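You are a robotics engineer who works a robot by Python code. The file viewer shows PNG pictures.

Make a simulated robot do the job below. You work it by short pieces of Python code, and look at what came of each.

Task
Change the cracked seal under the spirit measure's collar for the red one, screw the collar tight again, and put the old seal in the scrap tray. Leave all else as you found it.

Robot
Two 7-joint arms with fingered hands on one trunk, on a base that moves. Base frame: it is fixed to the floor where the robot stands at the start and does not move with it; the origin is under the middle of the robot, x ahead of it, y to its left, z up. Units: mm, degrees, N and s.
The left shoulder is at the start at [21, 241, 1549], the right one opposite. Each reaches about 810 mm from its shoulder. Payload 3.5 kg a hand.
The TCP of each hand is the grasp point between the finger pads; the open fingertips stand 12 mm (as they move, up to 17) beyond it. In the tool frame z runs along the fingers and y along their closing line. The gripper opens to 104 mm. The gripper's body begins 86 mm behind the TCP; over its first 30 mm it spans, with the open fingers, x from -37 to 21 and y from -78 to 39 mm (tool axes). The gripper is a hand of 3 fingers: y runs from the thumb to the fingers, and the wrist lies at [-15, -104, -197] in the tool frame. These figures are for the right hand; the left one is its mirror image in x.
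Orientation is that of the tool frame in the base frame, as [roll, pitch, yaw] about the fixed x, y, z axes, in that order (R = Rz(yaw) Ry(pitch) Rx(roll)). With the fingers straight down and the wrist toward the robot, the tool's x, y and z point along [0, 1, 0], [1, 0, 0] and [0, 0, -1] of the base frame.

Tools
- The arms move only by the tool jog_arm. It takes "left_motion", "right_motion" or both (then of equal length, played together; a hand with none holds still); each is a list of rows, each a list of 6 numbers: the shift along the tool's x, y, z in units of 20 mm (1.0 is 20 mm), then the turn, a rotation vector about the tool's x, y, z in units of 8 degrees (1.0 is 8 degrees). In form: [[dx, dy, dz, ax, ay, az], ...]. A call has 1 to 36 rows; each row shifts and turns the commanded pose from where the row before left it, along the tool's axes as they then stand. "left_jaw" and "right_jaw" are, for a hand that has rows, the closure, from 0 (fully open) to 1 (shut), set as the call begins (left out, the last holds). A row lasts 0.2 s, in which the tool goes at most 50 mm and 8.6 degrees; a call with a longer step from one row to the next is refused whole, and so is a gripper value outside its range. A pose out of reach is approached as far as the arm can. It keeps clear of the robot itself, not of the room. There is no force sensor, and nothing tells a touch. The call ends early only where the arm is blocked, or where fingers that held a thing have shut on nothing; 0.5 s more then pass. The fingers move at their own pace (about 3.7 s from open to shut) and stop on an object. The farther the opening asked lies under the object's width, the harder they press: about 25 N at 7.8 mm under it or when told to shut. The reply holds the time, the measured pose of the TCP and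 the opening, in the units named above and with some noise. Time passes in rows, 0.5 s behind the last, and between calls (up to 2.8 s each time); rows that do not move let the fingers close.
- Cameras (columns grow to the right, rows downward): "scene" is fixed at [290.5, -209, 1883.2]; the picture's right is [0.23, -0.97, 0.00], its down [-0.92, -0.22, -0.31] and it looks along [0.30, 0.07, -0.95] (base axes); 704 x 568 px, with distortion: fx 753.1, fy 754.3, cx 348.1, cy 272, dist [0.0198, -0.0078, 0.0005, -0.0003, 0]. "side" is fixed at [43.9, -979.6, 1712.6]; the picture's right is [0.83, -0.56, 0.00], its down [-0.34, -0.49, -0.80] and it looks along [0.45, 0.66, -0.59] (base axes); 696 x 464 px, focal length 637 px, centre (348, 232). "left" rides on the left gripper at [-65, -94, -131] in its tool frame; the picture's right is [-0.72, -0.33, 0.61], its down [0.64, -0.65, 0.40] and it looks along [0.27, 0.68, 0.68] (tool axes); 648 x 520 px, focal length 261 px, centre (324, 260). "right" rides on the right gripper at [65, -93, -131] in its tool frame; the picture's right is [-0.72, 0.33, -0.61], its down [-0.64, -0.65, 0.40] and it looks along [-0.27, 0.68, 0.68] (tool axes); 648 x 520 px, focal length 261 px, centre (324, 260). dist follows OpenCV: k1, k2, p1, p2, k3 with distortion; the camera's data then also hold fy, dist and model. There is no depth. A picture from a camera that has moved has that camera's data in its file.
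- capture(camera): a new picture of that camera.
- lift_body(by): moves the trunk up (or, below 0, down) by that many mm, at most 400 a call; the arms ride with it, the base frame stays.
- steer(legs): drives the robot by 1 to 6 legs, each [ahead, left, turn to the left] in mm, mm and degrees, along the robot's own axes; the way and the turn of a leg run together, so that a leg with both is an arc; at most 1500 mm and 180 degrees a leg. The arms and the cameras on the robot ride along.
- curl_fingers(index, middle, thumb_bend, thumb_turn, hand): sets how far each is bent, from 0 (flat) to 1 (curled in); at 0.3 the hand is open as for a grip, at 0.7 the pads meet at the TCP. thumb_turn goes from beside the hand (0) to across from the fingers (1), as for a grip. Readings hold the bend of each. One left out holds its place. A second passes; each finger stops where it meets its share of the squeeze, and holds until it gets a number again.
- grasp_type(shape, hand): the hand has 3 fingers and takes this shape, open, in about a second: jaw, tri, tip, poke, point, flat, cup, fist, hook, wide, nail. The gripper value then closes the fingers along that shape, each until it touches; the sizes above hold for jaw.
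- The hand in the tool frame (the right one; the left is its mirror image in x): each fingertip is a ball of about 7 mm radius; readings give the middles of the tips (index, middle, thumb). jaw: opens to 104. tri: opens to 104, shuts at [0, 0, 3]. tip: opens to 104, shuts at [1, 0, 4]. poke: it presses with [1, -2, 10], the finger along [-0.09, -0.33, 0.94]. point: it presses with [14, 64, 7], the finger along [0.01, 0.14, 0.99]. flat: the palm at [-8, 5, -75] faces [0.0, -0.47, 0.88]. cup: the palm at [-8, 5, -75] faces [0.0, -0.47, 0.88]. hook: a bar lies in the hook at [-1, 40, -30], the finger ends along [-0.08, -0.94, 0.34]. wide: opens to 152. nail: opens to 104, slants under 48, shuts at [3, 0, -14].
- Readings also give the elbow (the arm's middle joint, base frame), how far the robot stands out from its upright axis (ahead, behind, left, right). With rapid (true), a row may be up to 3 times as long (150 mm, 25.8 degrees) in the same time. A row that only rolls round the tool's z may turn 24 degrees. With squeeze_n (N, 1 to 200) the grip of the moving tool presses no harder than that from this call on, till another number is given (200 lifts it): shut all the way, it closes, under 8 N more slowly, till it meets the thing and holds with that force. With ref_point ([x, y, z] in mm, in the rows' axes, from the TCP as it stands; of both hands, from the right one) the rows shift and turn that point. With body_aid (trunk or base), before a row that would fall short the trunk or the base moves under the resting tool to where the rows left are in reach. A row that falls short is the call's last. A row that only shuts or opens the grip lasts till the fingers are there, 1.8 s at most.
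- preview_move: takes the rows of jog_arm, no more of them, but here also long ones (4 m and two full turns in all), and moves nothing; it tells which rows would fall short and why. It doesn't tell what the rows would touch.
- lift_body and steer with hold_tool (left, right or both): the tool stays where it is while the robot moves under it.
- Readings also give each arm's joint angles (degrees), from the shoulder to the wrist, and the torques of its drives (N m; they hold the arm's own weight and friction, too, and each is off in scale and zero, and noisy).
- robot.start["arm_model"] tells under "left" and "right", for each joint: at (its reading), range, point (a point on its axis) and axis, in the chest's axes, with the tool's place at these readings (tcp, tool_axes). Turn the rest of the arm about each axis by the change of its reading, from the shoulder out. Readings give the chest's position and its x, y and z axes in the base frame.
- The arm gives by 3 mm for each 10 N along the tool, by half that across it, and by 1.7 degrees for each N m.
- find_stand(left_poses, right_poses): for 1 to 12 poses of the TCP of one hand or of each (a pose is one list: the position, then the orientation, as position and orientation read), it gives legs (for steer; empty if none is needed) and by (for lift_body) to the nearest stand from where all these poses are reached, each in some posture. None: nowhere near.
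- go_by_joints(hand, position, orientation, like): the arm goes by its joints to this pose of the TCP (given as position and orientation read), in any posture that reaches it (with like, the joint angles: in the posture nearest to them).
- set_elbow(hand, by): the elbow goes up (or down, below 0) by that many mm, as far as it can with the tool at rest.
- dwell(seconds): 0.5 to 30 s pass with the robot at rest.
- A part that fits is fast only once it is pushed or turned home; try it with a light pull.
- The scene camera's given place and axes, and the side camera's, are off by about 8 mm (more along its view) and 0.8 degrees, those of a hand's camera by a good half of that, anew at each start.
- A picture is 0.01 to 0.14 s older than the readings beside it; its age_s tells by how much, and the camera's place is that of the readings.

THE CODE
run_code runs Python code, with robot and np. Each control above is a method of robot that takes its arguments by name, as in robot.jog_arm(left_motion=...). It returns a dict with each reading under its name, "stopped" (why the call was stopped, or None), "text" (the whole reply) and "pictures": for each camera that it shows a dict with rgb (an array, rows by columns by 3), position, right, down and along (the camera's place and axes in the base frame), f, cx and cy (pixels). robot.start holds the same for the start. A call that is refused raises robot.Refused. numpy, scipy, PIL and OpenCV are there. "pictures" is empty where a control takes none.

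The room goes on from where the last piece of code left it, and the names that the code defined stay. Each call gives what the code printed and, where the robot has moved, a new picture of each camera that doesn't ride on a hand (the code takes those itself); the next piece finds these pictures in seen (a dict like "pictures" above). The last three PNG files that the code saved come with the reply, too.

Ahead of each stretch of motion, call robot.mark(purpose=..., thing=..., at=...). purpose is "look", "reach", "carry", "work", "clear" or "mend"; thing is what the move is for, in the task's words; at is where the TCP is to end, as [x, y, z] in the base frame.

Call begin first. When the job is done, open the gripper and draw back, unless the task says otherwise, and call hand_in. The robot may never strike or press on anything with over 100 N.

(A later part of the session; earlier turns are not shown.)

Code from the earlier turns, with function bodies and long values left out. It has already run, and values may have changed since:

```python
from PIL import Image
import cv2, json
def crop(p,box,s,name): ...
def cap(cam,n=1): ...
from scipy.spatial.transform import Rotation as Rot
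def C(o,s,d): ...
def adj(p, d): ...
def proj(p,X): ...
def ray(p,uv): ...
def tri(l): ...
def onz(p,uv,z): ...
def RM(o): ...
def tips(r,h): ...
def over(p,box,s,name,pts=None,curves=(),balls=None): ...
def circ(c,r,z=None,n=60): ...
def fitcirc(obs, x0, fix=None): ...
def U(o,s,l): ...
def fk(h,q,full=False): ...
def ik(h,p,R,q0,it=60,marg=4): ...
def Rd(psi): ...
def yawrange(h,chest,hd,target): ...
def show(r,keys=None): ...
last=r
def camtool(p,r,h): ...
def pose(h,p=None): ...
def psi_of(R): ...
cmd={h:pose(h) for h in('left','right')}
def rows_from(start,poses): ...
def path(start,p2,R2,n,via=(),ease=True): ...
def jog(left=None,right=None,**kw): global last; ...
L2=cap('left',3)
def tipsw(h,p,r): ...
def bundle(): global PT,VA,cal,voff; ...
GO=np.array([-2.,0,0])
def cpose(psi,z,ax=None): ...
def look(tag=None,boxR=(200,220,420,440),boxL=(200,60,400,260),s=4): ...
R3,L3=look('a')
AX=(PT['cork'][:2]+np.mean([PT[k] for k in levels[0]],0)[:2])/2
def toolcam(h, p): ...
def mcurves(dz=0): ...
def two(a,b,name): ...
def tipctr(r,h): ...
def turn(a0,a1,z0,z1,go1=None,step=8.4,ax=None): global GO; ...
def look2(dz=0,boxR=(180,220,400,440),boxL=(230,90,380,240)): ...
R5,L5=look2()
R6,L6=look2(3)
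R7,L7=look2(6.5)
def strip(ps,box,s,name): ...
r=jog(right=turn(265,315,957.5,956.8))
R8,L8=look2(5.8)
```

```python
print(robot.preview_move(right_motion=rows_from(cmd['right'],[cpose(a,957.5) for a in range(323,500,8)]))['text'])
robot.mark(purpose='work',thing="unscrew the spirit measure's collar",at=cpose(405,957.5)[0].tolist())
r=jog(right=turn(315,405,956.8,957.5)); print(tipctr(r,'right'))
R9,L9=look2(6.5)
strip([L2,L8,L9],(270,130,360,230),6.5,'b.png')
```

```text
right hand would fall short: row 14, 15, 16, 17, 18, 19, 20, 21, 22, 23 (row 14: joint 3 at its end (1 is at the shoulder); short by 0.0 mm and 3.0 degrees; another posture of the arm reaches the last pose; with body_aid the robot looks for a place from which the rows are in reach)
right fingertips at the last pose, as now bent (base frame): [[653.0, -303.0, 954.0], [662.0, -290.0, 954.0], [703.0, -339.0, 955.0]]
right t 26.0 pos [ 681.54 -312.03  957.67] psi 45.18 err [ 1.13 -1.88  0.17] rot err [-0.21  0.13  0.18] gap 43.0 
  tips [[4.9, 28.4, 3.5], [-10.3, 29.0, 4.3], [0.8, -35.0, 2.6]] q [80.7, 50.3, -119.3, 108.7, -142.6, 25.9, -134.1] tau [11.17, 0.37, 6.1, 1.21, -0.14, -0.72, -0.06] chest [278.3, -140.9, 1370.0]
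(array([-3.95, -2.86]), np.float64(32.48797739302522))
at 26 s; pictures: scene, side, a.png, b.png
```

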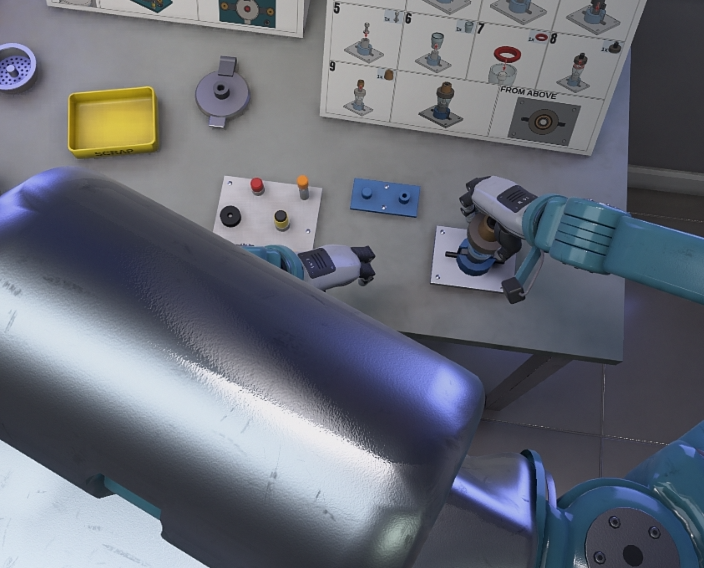

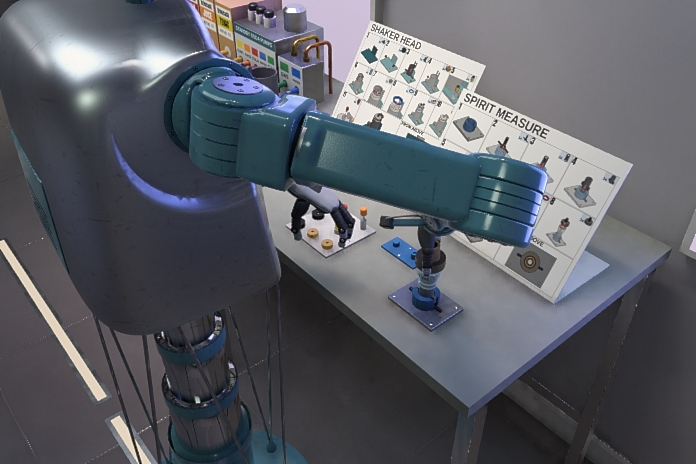

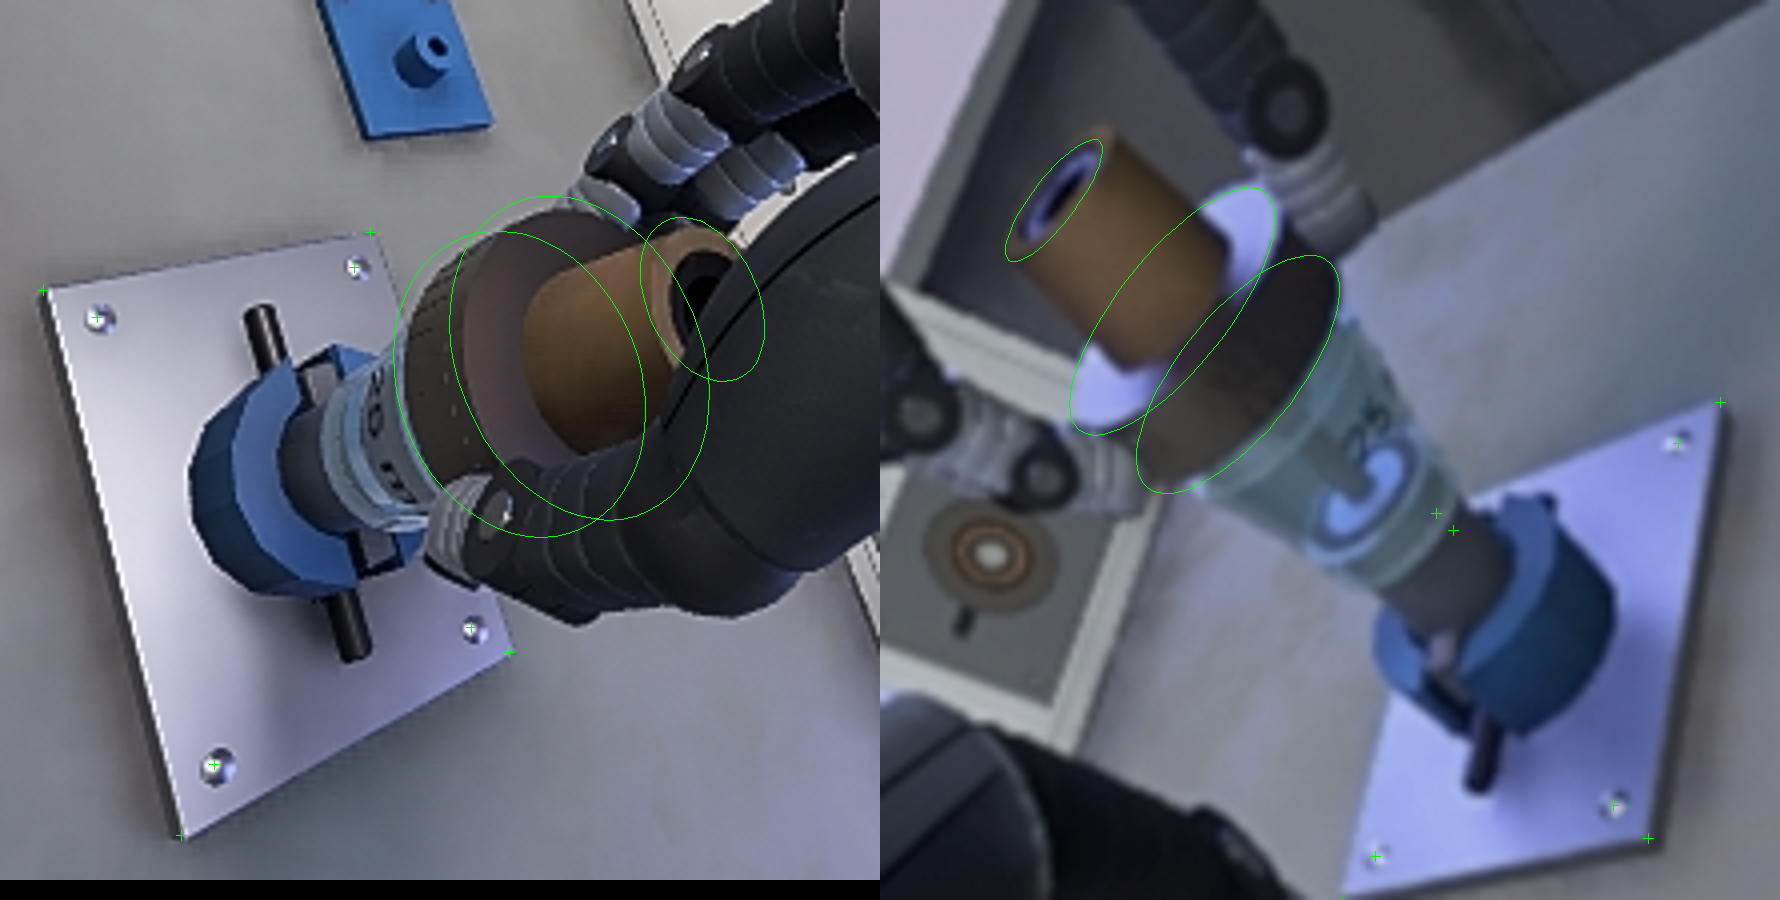

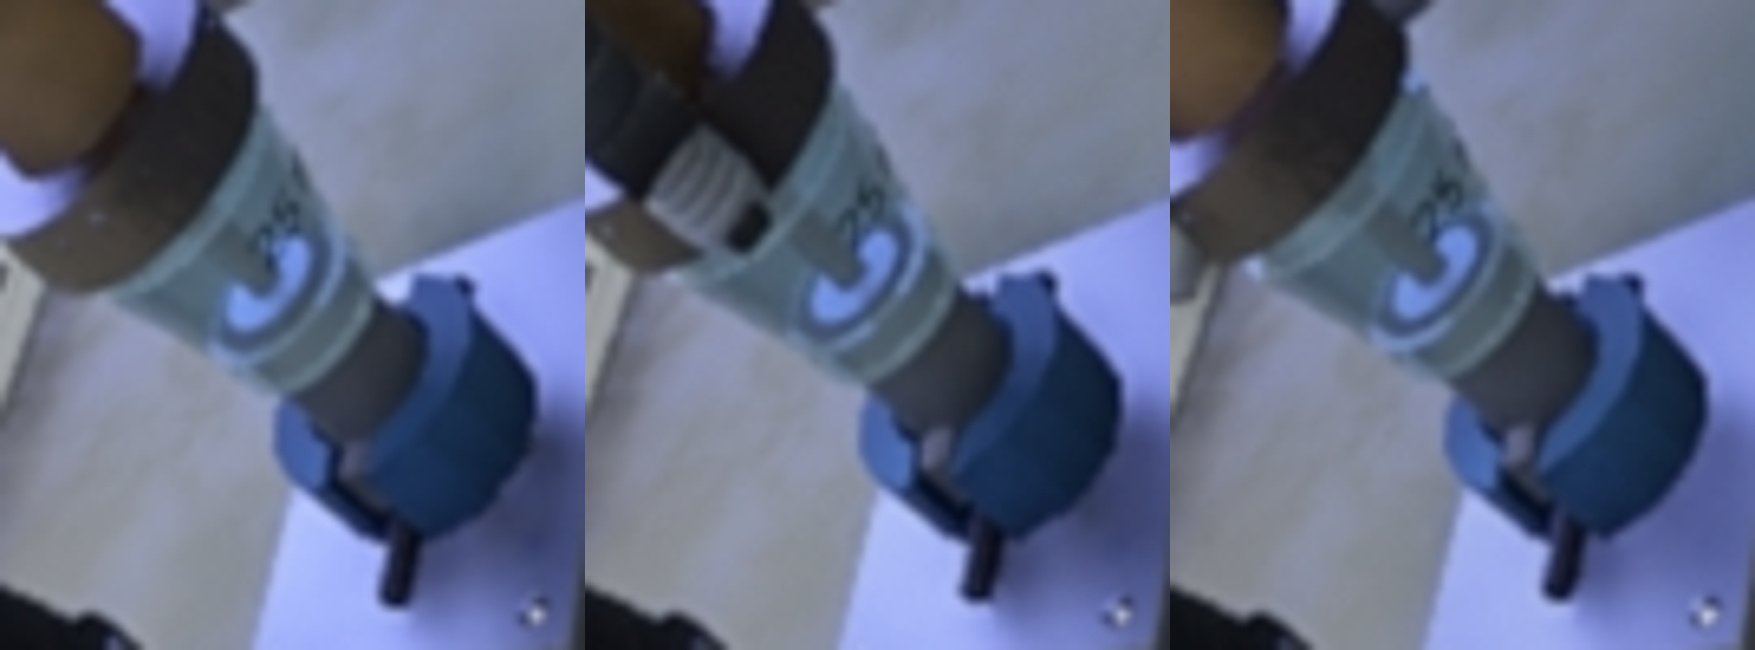

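```python
robot.mark(purpose='work',thing="regrip the spirit measure's collar for the next stroke",at=cpose(165,955)[0].tolist())
GO=np.array([-3.8,-1.8,0])
jog(right=[cpose(405,954.8)])
jog(right=[cmd['right']],right_jaw=0.33)
Lr=cap('left',2)
def roll(a0,a1,z,step=20,**kw):
    global last
    n=int(np.ceil(abs(a1-a0)/step)); w=np.ones(n+1); w[[0,-1]]=.5; w/=w.sum()
    rows=[[0,0,0,0,0,float(-(a1-a0)*k/8)] for k in w]
    t=robot.preview_move(right_motion=rows)['text']
    if not t.startswith('every'): print(t); return None
    r=robot.jog_arm(right_motion=rows,ref_point=GO.tolist(),**kw); last=r
    if r['stopped']: print(r['text'])
    cmd['right']=cpose(a1,z); P_,R_=pose('right')
    print('roll t',r['time_s'],P_,psi_of(R_),'err',P_-cmd['right'][0],Rot.from_matrix(R_@cmd['right'][1].T).as_rotvec(degrees=True),r['right_joint angles'],r['right_joint torques'],r['right_fingertips'])
    return r
if last['right_finger_gap']>64:
    r=roll(405,165,954.8)
R10,L10=look2(4)
strip([L2,Lr,L10],(270,130,360,230),6.5,'b.png')
```

```text
right t 26.5 pos [ 680.54 -310.42  953.24] psi 45.07 err [ 0.41 -0.41 -1.56] rot err [-0.15  0.11  0.07] gap 43.0 
  tips [[4.9, 28.4, 3.5], [-10.3, 29.0, 4.3], [0.8, -35.0, 2.6]] q [79.9, 50.2, -119.0, 108.5, -143.4, 26.0, -133.6] tau [9.73, 0.82, 5.78, 1.2, -0.19, -0.55, 0.04] chest [278.3, -140.7, 1369.9]
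right t 27.9 pos [ 680.15 -310.6   953.27] psi 45.09 err [ 0.03 -0.59 -1.53] rot err [-0.16  0.14  0.09] gap 71.1 
  tips [[6.9, 41.9, 4.4], [-10.6, 41.8, 4.0], [0.4, -44.5, 3.8]] q [80.0, 50.2, -119.0, 108.5, -143.4, 25.9, -133.6] tau [10.08, 0.86, 5.39, 1.18, -0.11, -0.41, 0.0] chest [278.3, -140.7, 1369.9]
roll t 30.9 [ 679.98 -318.4   955.52] 164.72759879268787 err [ 1.16 -1.23  0.72] [-0.13  0.02 -0.27] [68.7, 23.2, -91.5, 59.2, -74.3, 93.5, 49.9] [12.61, 0.84, 4.82, 1.07, 0.46, 0.38, -0.01] [[6.9, 41.9, 4.4], [-10.6, 41.8, 4.0], [0.2, -42.9, 3.3]]
at 31 s; pictures: scene, side, a.png, b.png
```

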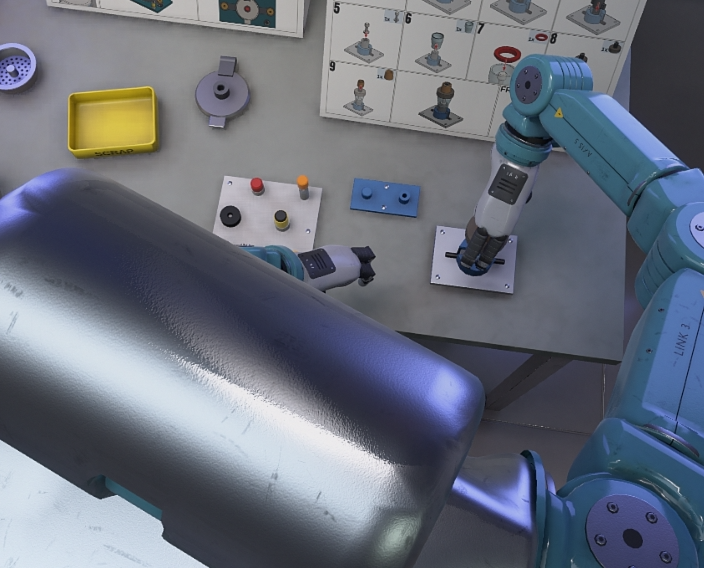

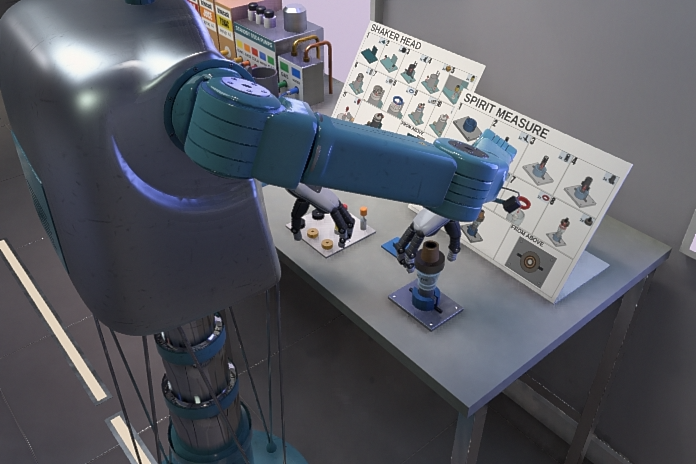

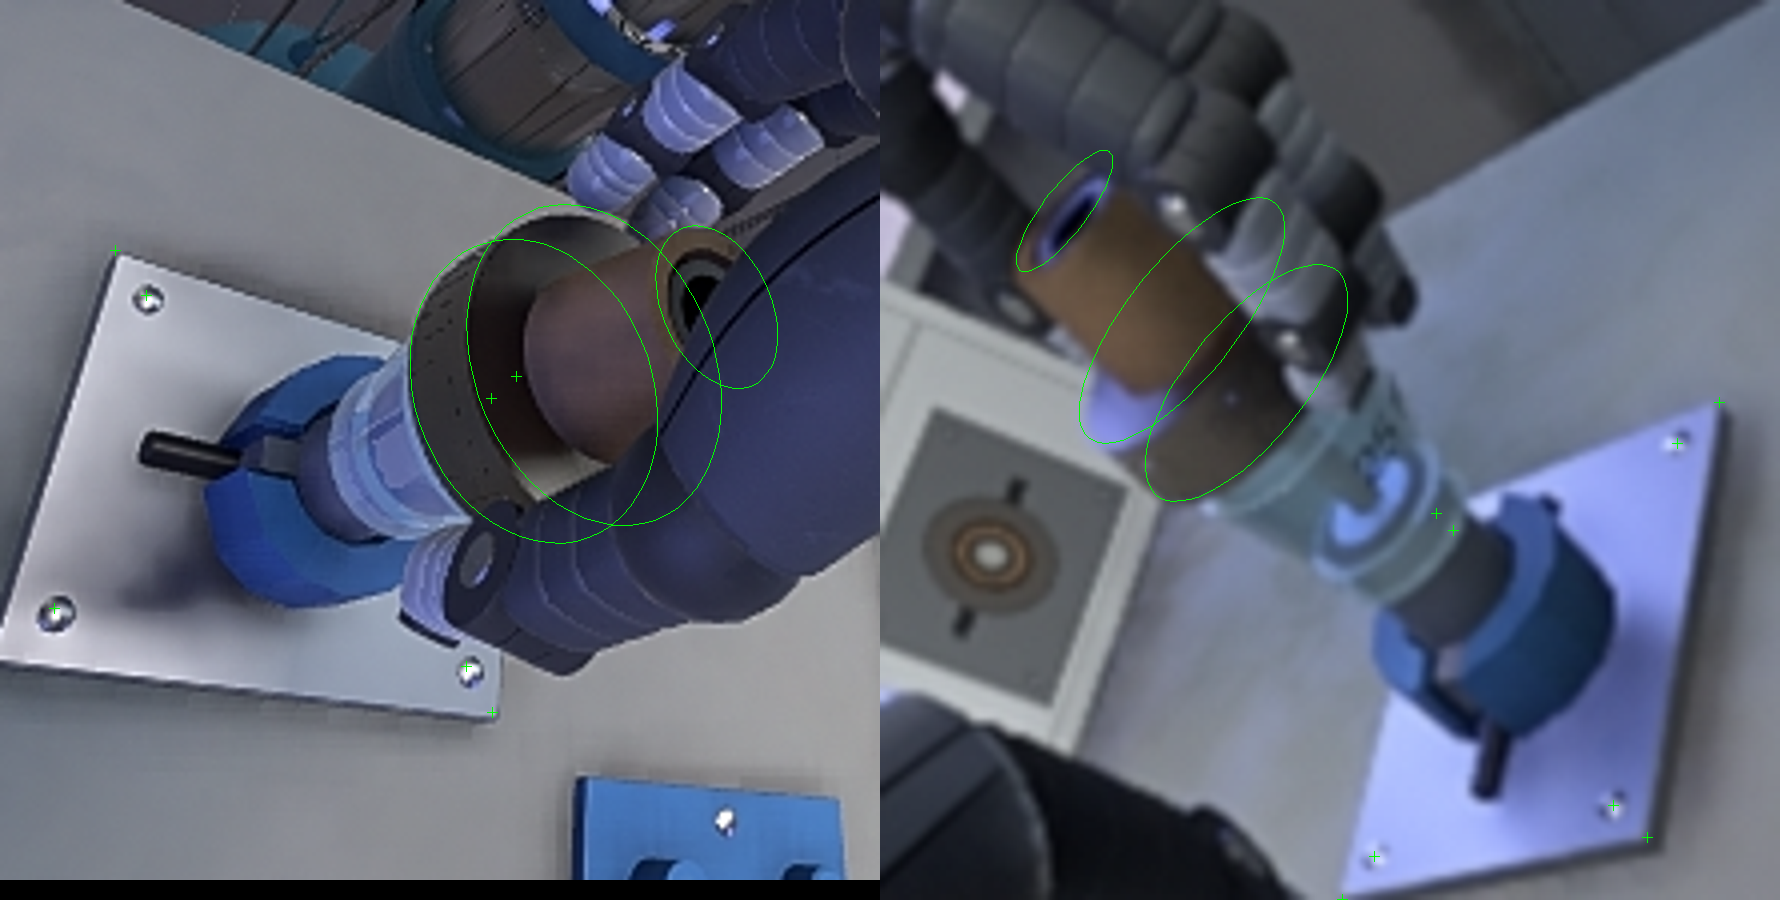

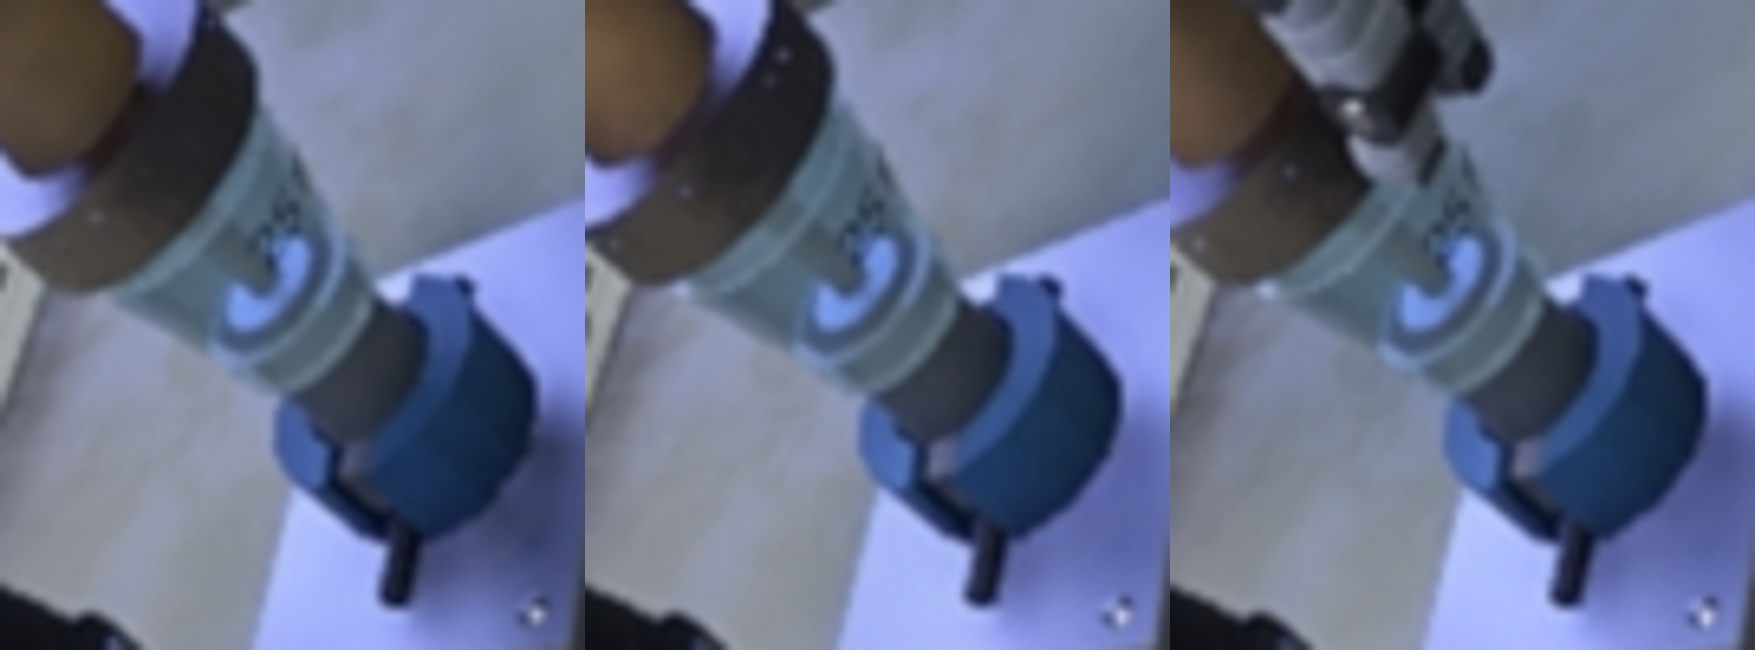

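```python
robot.mark(purpose='work',thing="unscrew the spirit measure's collar",at=cpose(260,958)[0].tolist())
r=jog(right=[cmd['right']],right_jaw=1.0); print(tipctr(r,'right'))
R11=cap('right',2)
r=jog(right=turn(165,260,954.8,958.5)); print(tipctr(r,'right'))
R12,L12=look2(6.5)
strip([L2,L9,L12],(270,130,360,230),6.5,'b.png')
```

```text
right t 32.9 pos [ 678.15 -318.01  955.15] psi 165.05 err [-0.67 -0.84  0.35] rot err [-0.09 -0.01  0.05] gap 42.9 
  tips [[5.6, 28.7, 3.8], [-10.9, 29.7, 3.3], [0.8, -32.9, 3.5]] q [68.7, 23.1, -91.5, 59.1, -74.4, 93.6, 49.6] tau [13.27, 0.86, 4.65, 1.04, 0.42, 0.41, 0.02] chest [278.1, -141.4, 1369.6]
(array([-4.51, -1.5 ]), np.float64(31.846721413565653))
right t 35.6 pos [ 685.31 -315.99  958.44] psi -99.90 err [ 0.34  0.42 -0.06] rot err [ 0.28 -0.04  0.1 ] gap 42.0 
  tips [[4.8, 27.0, 4.1], [-11.6, 29.4, 3.9], [-0.1, -34.8, 3.4]] q [78.4, 16.0, -112.5, 82.7, -105.7, 99.3, -7.1] tau [13.63, 0.35, 4.95, 0.54, -0.09, 1.0, 0.01] chest [278.1, -141.3, 1369.6]
(array([-7.98, -3.08]), np.float64(32.68248745522237))
at 36 s; pictures: scene, side, a.png, b.png
```

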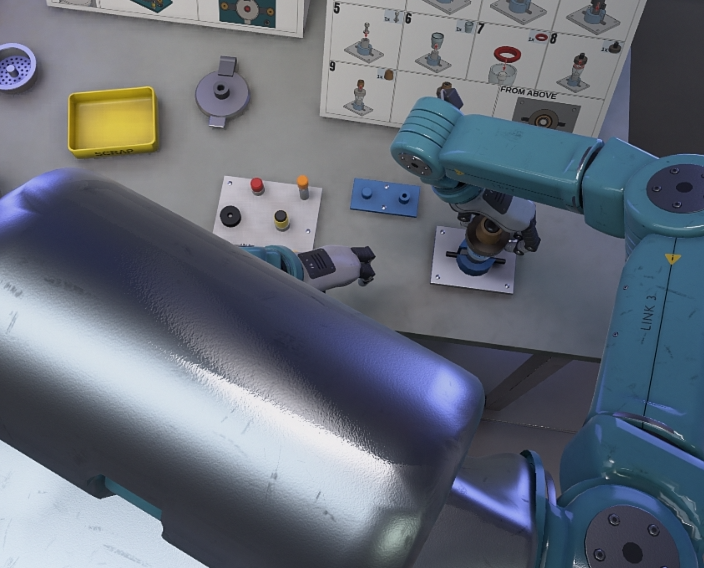

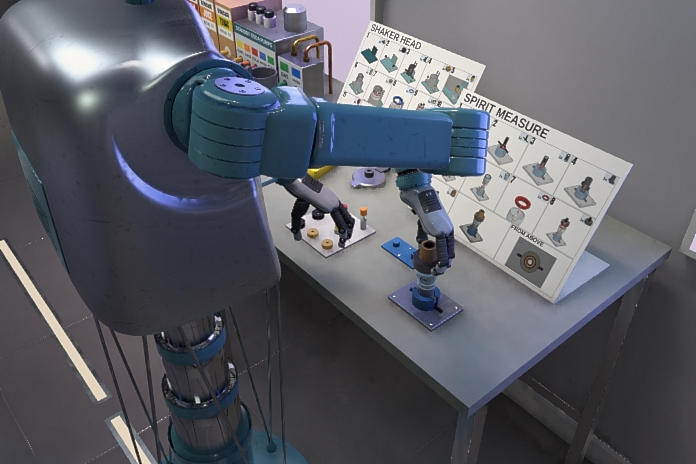

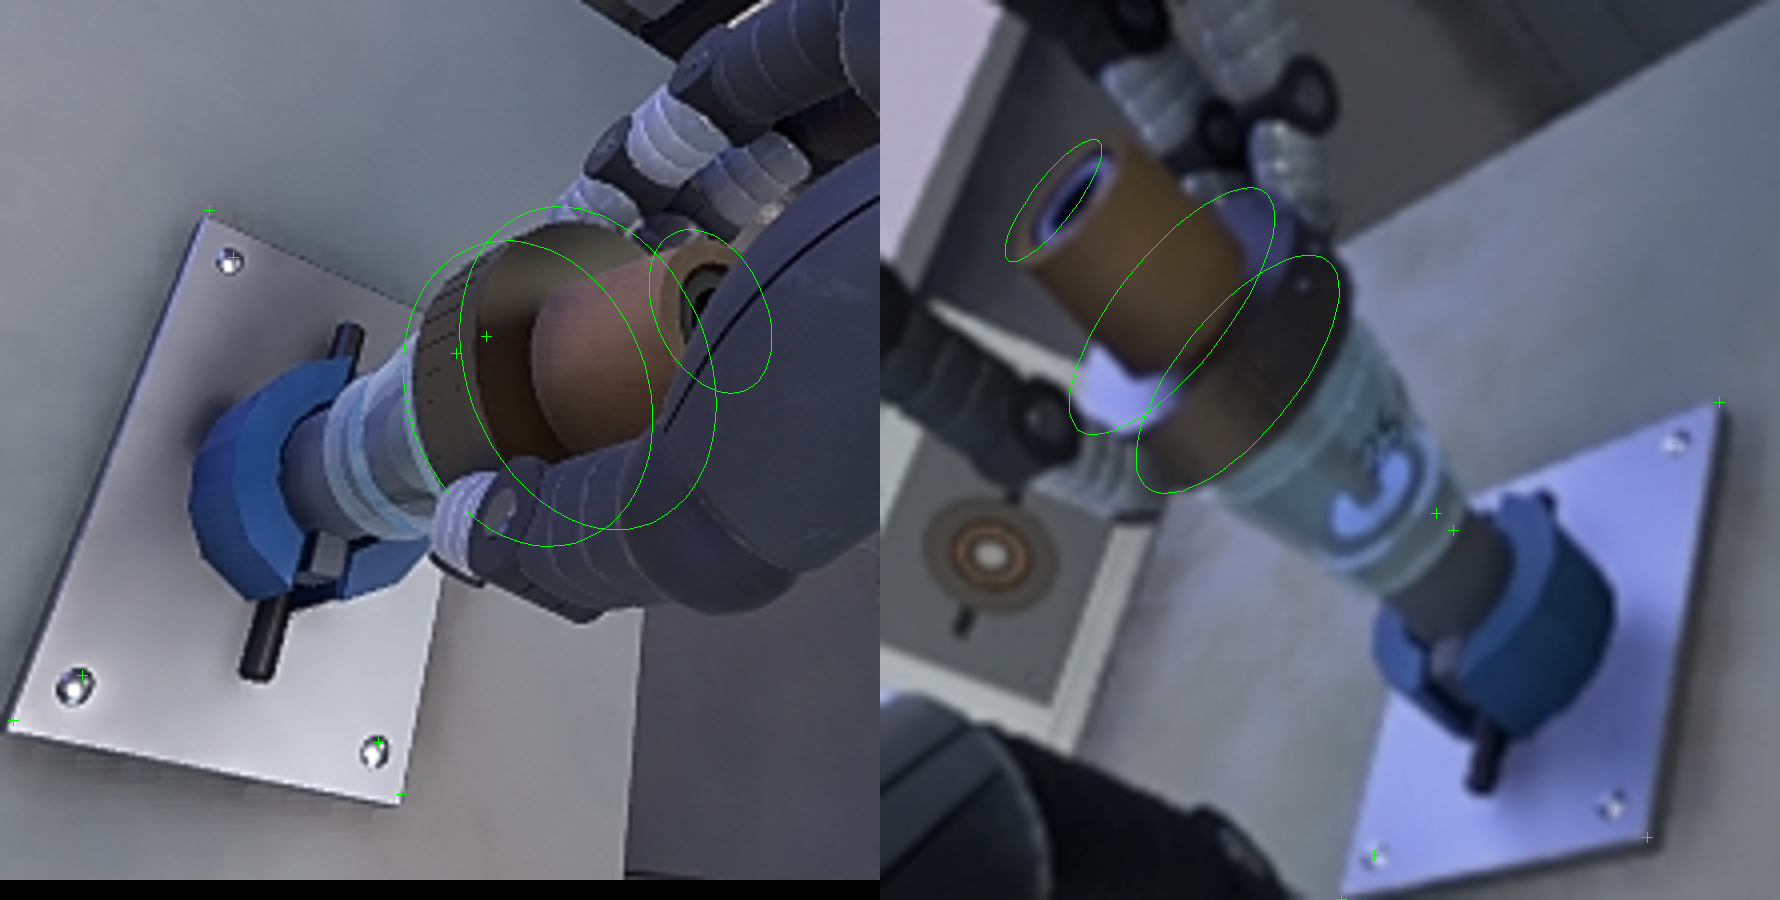

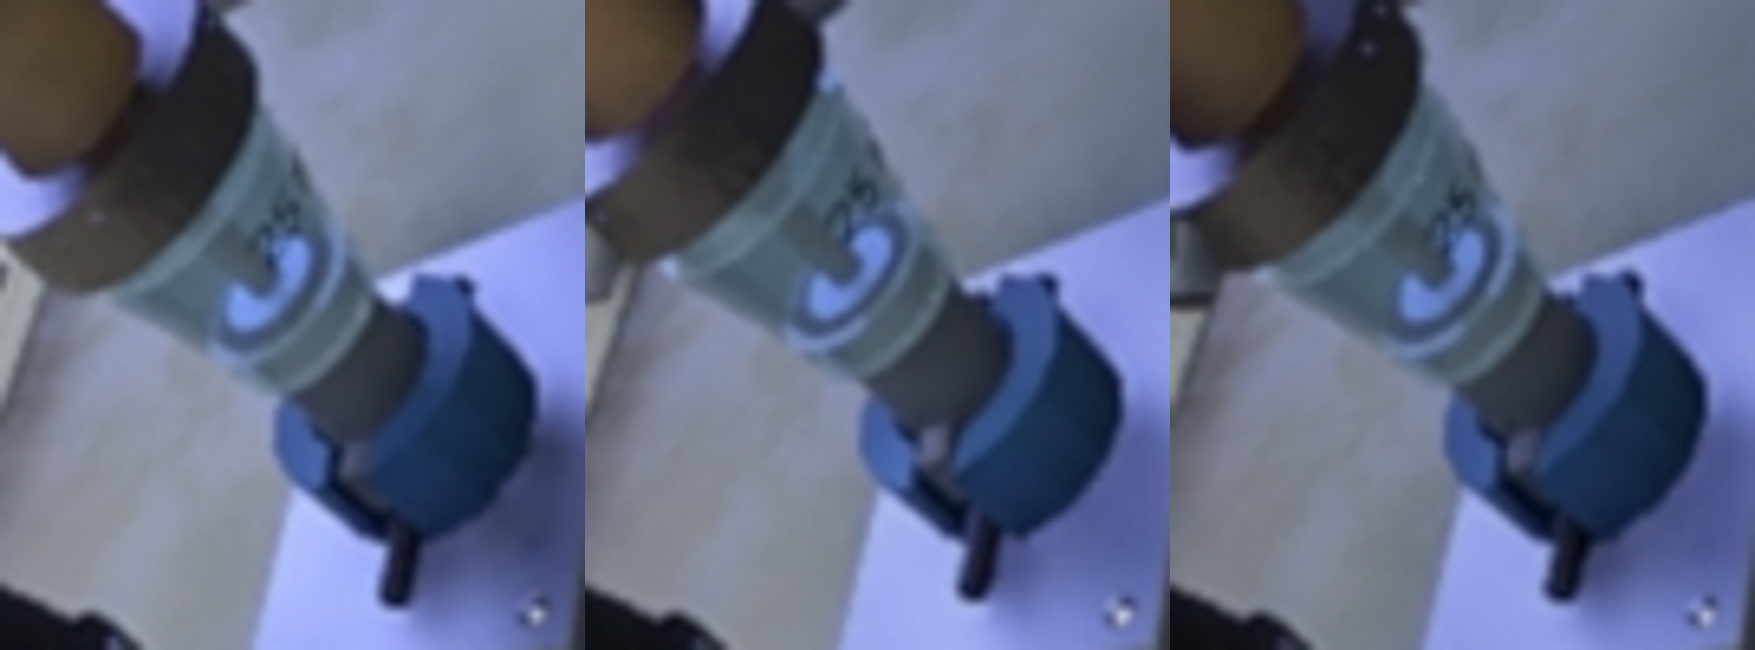

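```python
from scipy.ndimage import map_coordinates
def upright(p,h,s=7,W=36,z0=850,z1=975):
    q=adj(p,cal[h]) if h else p
    d=np.r_[AX-q['position'][:2],0]; d/=np.linalg.norm(d); u=np.array([d[1],-d[0],0])
    a,z=np.meshgrid(np.arange(-W,W,1/s),np.arange(z1,z0,-1/s))
    X=np.r_[AX,0]+a.reshape(-1,1)*u+z.reshape(-1,1)*[0,0,1]
    uv=(proj(q,X)-0.5).astype(np.float32)
    return cv2.remap(p['rgb'],uv[:,0].reshape(a.shape),uv[:,1].reshape(a.shape),cv2.INTER_CUBIC)
Ls=[L2,L5,L6,L7,L9,Lr,L12]; Rs=[R3,R5,R6,R7,R8,R9,R10,R12]
Image.fromarray(np.hstack([upright(p,'left',4) for p in Ls])).save('a.png')
Image.fromarray(np.hstack([upright(p,'right',3.5,z0=810) for p in Rs])).save('b.png')
for p in Ls:
    im=upright(p,'left',10).astype(float); g=im[:,330:390,1].mean(1); d=np.gradient(g); z=975-np.arange(len(g))/10
    m=(z>918)&(z<945); m2=(z>865)&(z<885)
    print(z[m][np.argmax(d[m])],z[m2][np.argmin(d[m2])],z[m][np.argmax(d[m])]-z[m2][np.argmin(d[m2])])
```

```text
923.0 878.5 44.5
924.3 878.7 45.59999999999991
927.3 880.7 46.59999999999991
929.1 882.8 46.30000000000007
931.2 883.1 48.10000000000002
926.0 878.6 47.39999999999998
927.2 880.3 46.90000000000009
at 36 s; pictures: none, as the robot has not moved
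```

View /workdir/runs/start0/a.png

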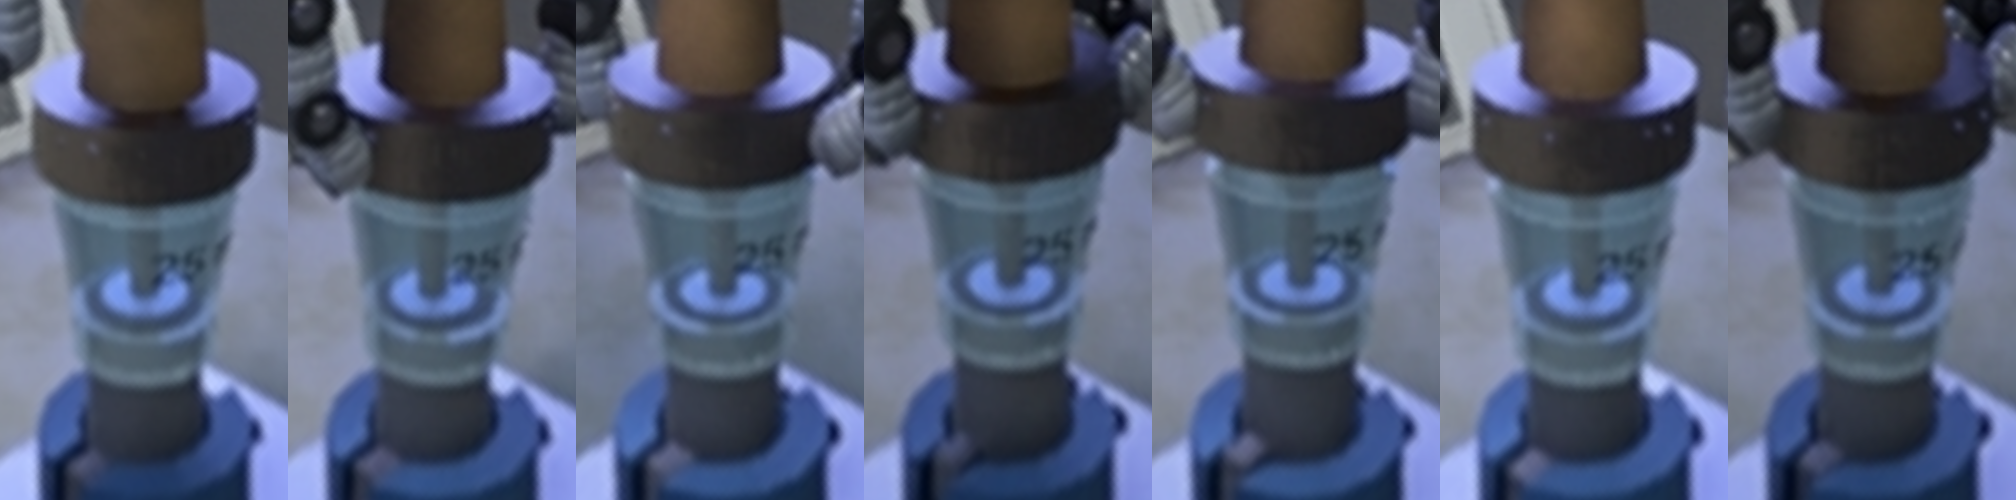

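View /workdir/runs/start0/b.png

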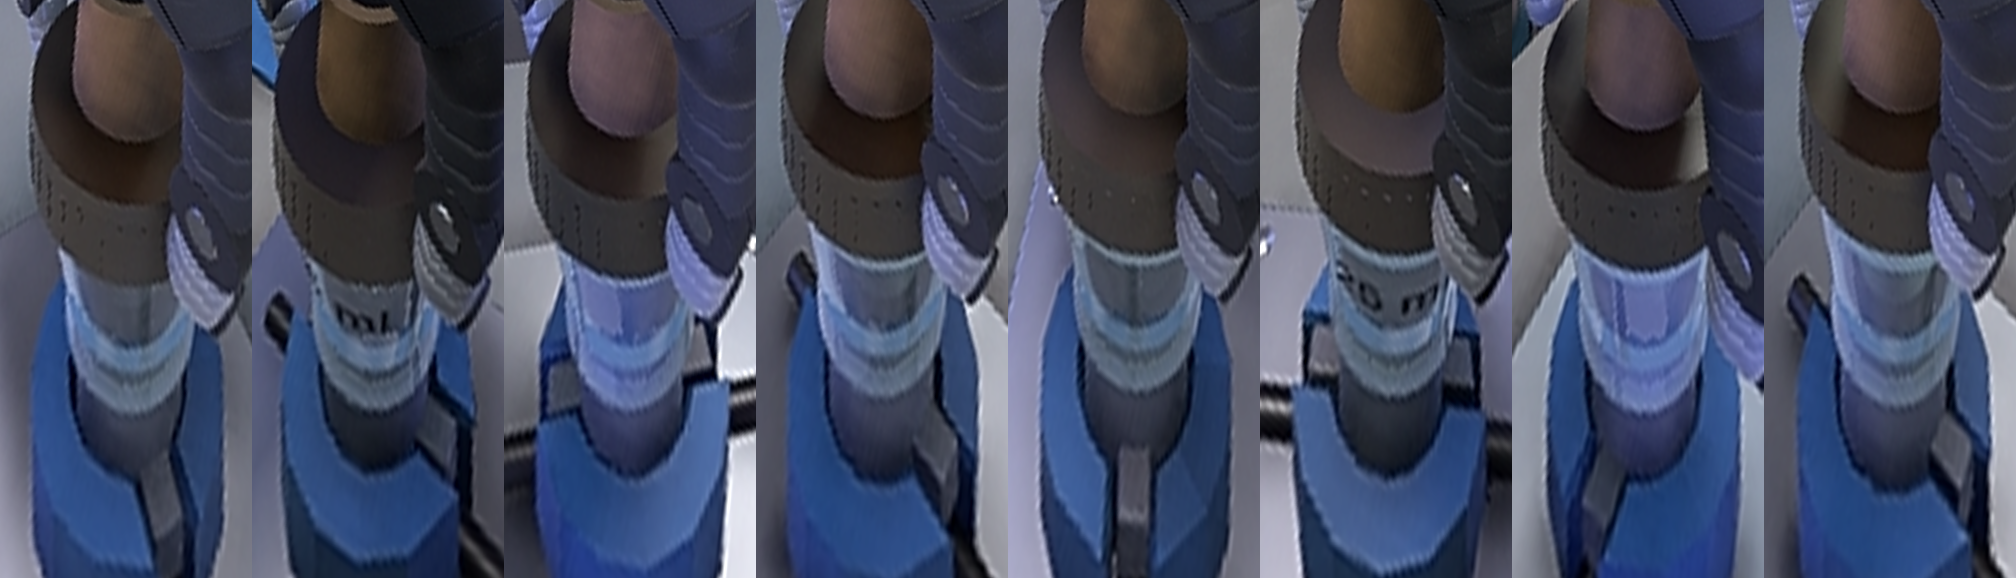

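```python
def gapm(p,h,zlo,zhi):
    im=upright(p,h,10,W=20,z0=870).astype(float)[:,:,1]; z=975-np.arange(len(im))/10
    im=cv2.GaussianBlur(im,(0,0),3); d=np.gradient(im,axis=0); m=np.where((z>zlo)&(z<zhi))[0]
    cols=np.arange(100,290) if h=='left' else np.arange(120,290)
    e=m[np.argmax(d[m][:,cols],0)]; c=np.polyfit(cols,e,2)
    for _ in range(3):
        k=np.abs(np.polyval(c,cols)-e)<max(5,np.median(np.abs(np.polyval(c,cols)-e))*2); c=np.polyfit(cols[k],e[k],2)
    t=np.arange(-30,130); return t/10,np.mean([np.interp(np.polyval(c,x)+t,np.arange(len(im)),im[:,x]) for x in cols],0)
for a,p in zip([0,150,290,340,480,480,575],Ls):
    t,g=gapm(p,'left',918,940); d=np.gradient(g); m=t>2.5; print('L',a,t[m][np.argmin(d[m])])
for a,p in zip([0,150,290,340,390,480,480,480,575],Rs[:-1]+[R11,R12]):
    t,g=gapm(p,'right',888,915); d=np.gradient(g); m=(t>.5)&(t<7); print('R',a,t[m][np.argmin(d[m])])
```

```text
L 0 5.3
L 150 6.1
L 290 7.0
L 340 7.1
L 480 8.3
L 480 8.1
L 575 8.3
R 0 2.1
R 150 1.9
R 290 2.0
R 340 2.2
R 390 2.4
R 480 3.2
R 480 2.9
R 480 3.4
R 575 4.5
at 36 s; pictures: none, as the robot has not moved
```

```python
robot.mark(purpose='work',thing="unscrew the spirit measure's collar",at=cpose(340,959)[0].tolist())
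r=jog(right=turn(260,345,958.5,959,[-6,-2.3,0])); print(tipctr(r,'right'))
R13,L13=look2(6.5)
strip([L2,L12,L13],(270,130,360,230),6.5,'b.png')
print(robot.preview_move(right_motion=rows_from(cmd['right'],[cpose(a,959) for a in range(350,470,5)]))['text'])
```

```text
right t 38.3 pos [ 685.41 -309.92  957.92] psi -14.69 err [ 0.1  -1.15 -1.08] rot err [-0.07  0.07  0.31] gap 41.8 
  tips [[6.3, 27.7, 3.9], [-11.2, 30.0, 3.6], [-1.3, -32.9, 3.4]] q [89.1, 29.7, -132.7, 114.4, -151.5, 70.4, -52.3] tau [11.1, 0.58, 4.74, 0.75, -0.64, 0.54, 0.02] chest [278.8, -140.6, 1368.8]
(array([-6.44, -1.48]), np.float64(31.837721415528367))
right hand would fall short: row 17, 18, 19, 20, 21, 22, 23, 24 (row 17: joint 3, 7 at its end (1 is at the shoulder); short by 1.0 mm and 5.0 degrees; another posture of the arm reaches the last pose; with body_aid the robot looks for a place from which the rows are in reach)
right fingertips at the last pose, as now bent (base frame): [[662.0, -290.0, 955.0], [678.0, -282.0, 955.0], [684.0, -346.0, 956.0]]
at 38 s; pictures: scene, side, a.png, b.png
```

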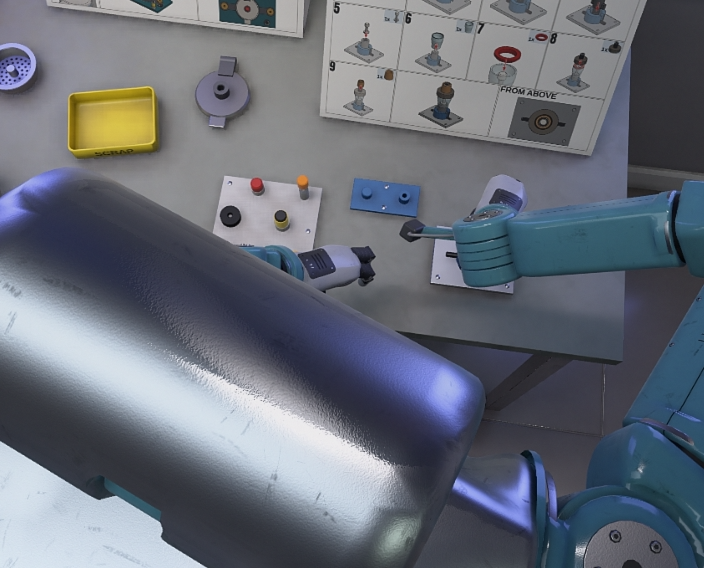

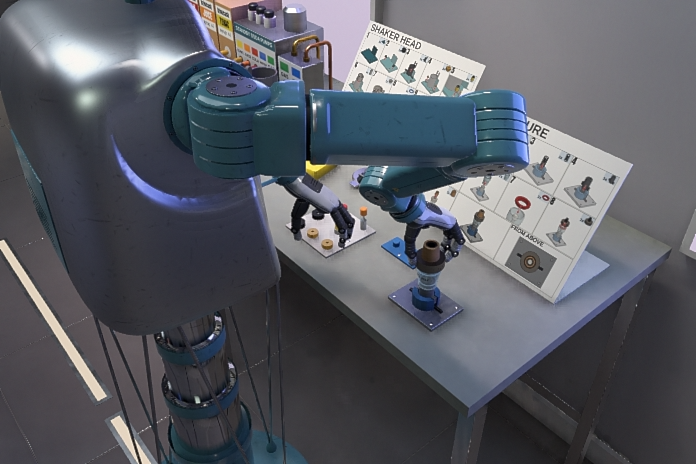

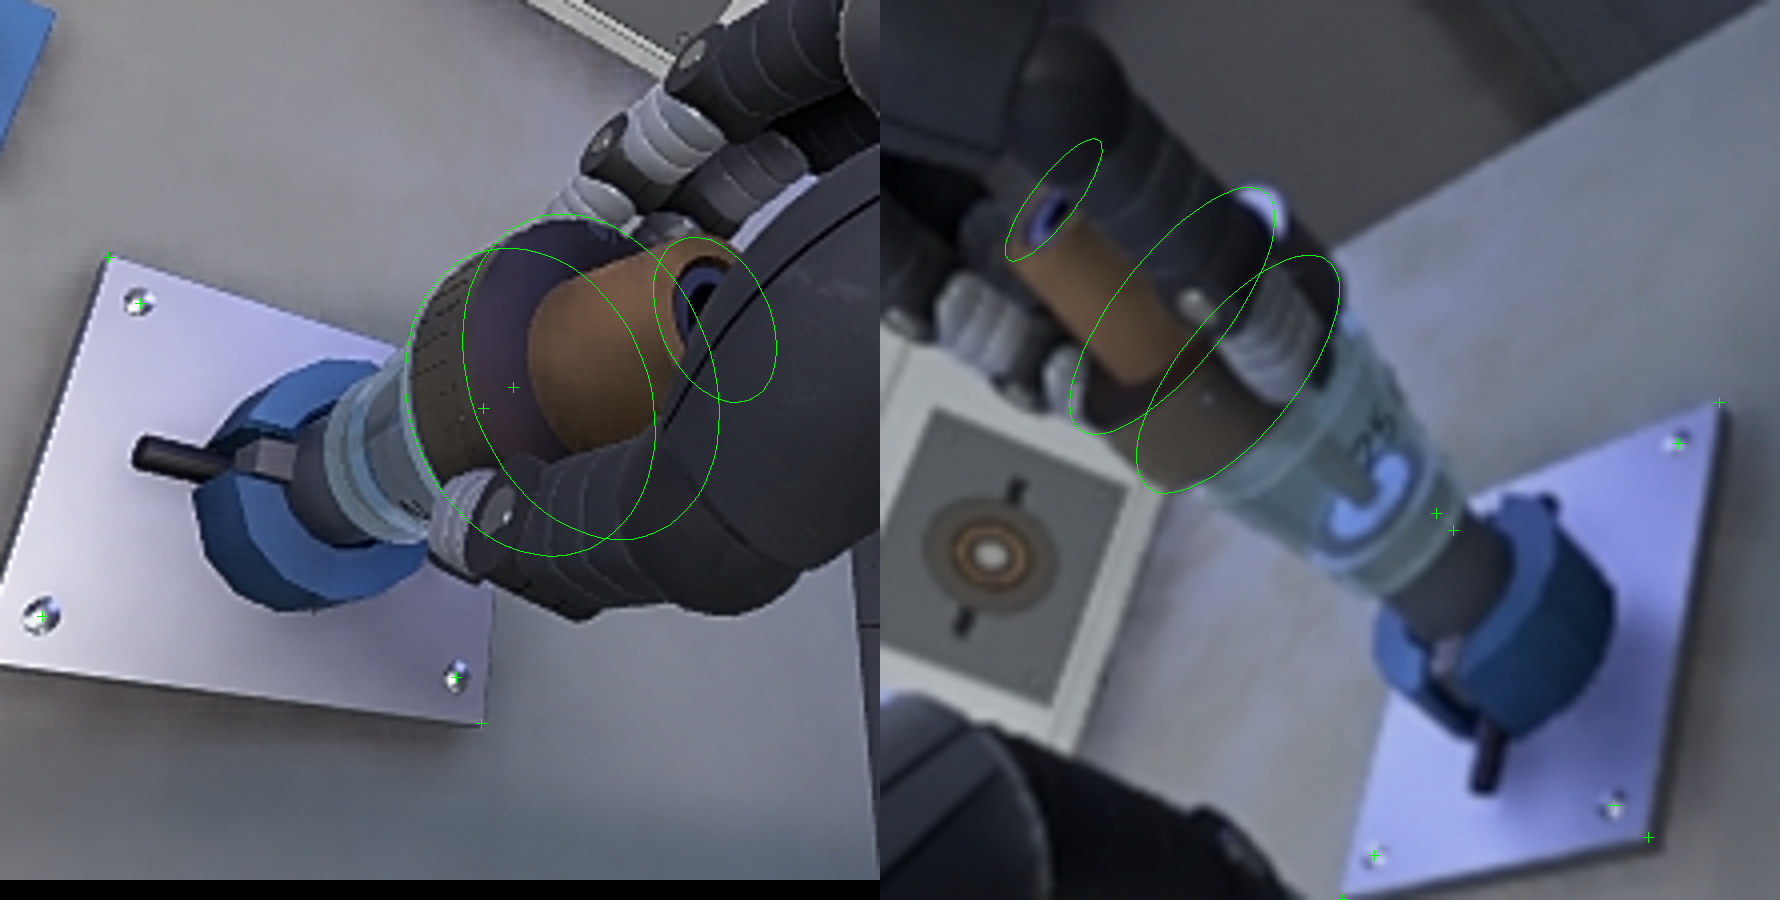

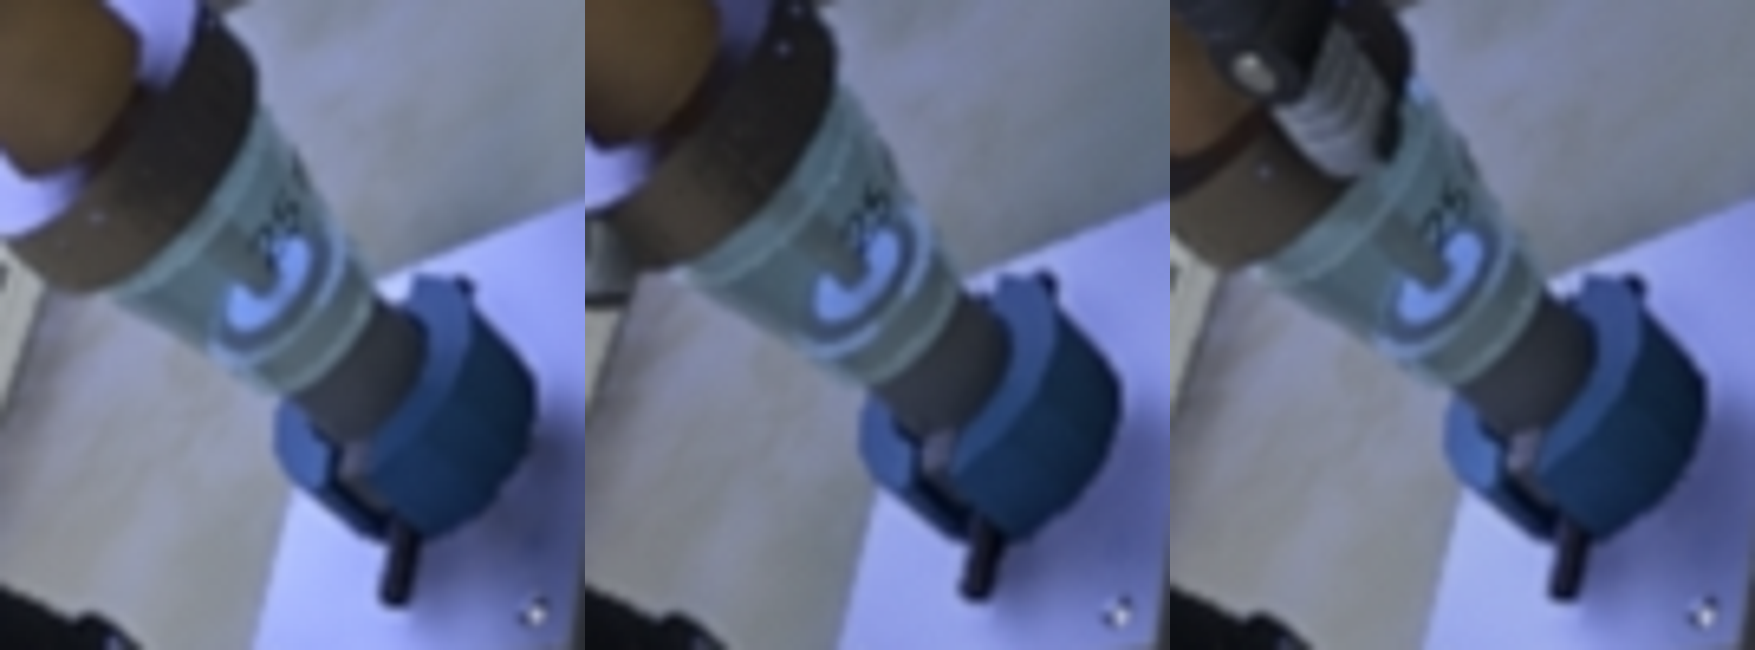

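```python
robot.mark(purpose='work',thing="unscrew the spirit measure's collar",at=cpose(421,959.5)[0].tolist())
ps=turn(345,421,959,959.5)
t=robot.preview_move(right_motion=rows_from(cmd['right'],ps))['text']; print(t)
if t.startswith('every'):
    r=jog(right=ps); print(tipctr(r,'right'))
    R14,L14=look2(7.5)
    strip([L2,L13,L14],(270,130,360,230),6.5,'b.png')
    for p in (L13,L14):
        t,g=gapm(p,'left',918,940); d=np.gradient(g); m=t>2.5; print('L',t[m][np.argmin(d[m])])
```

```text
every row is in reach
right fingertips at the last pose, as now bent (base frame): [[685.0, -284.0, 956.0], [701.0, -289.0, 956.0], [661.0, -339.0, 957.0]]
right t 40.7 pos [ 678.27 -310.28  959.86] psi 61.26 err [ 0.86 -1.23  0.36] rot err [0.21 0.02 0.26] gap 41.7 
  tips [[6.3, 27.7, 3.9], [-11.9, 29.1, 4.3], [1.3, -34.0, 3.2]] q [97.3, 40.6, -142.7, 104.0, -133.2, 5.1, -142.9] tau [11.51, -0.8, 4.55, -0.07, 0.12, -0.6, 0.05] chest [278.8, -140.5, 1368.6]
(array([-5.17, -2.42]), np.float64(32.23321065189926))
L 9.4
L 12.9
at 41 s; pictures: scene, side, a.png, b.png
```

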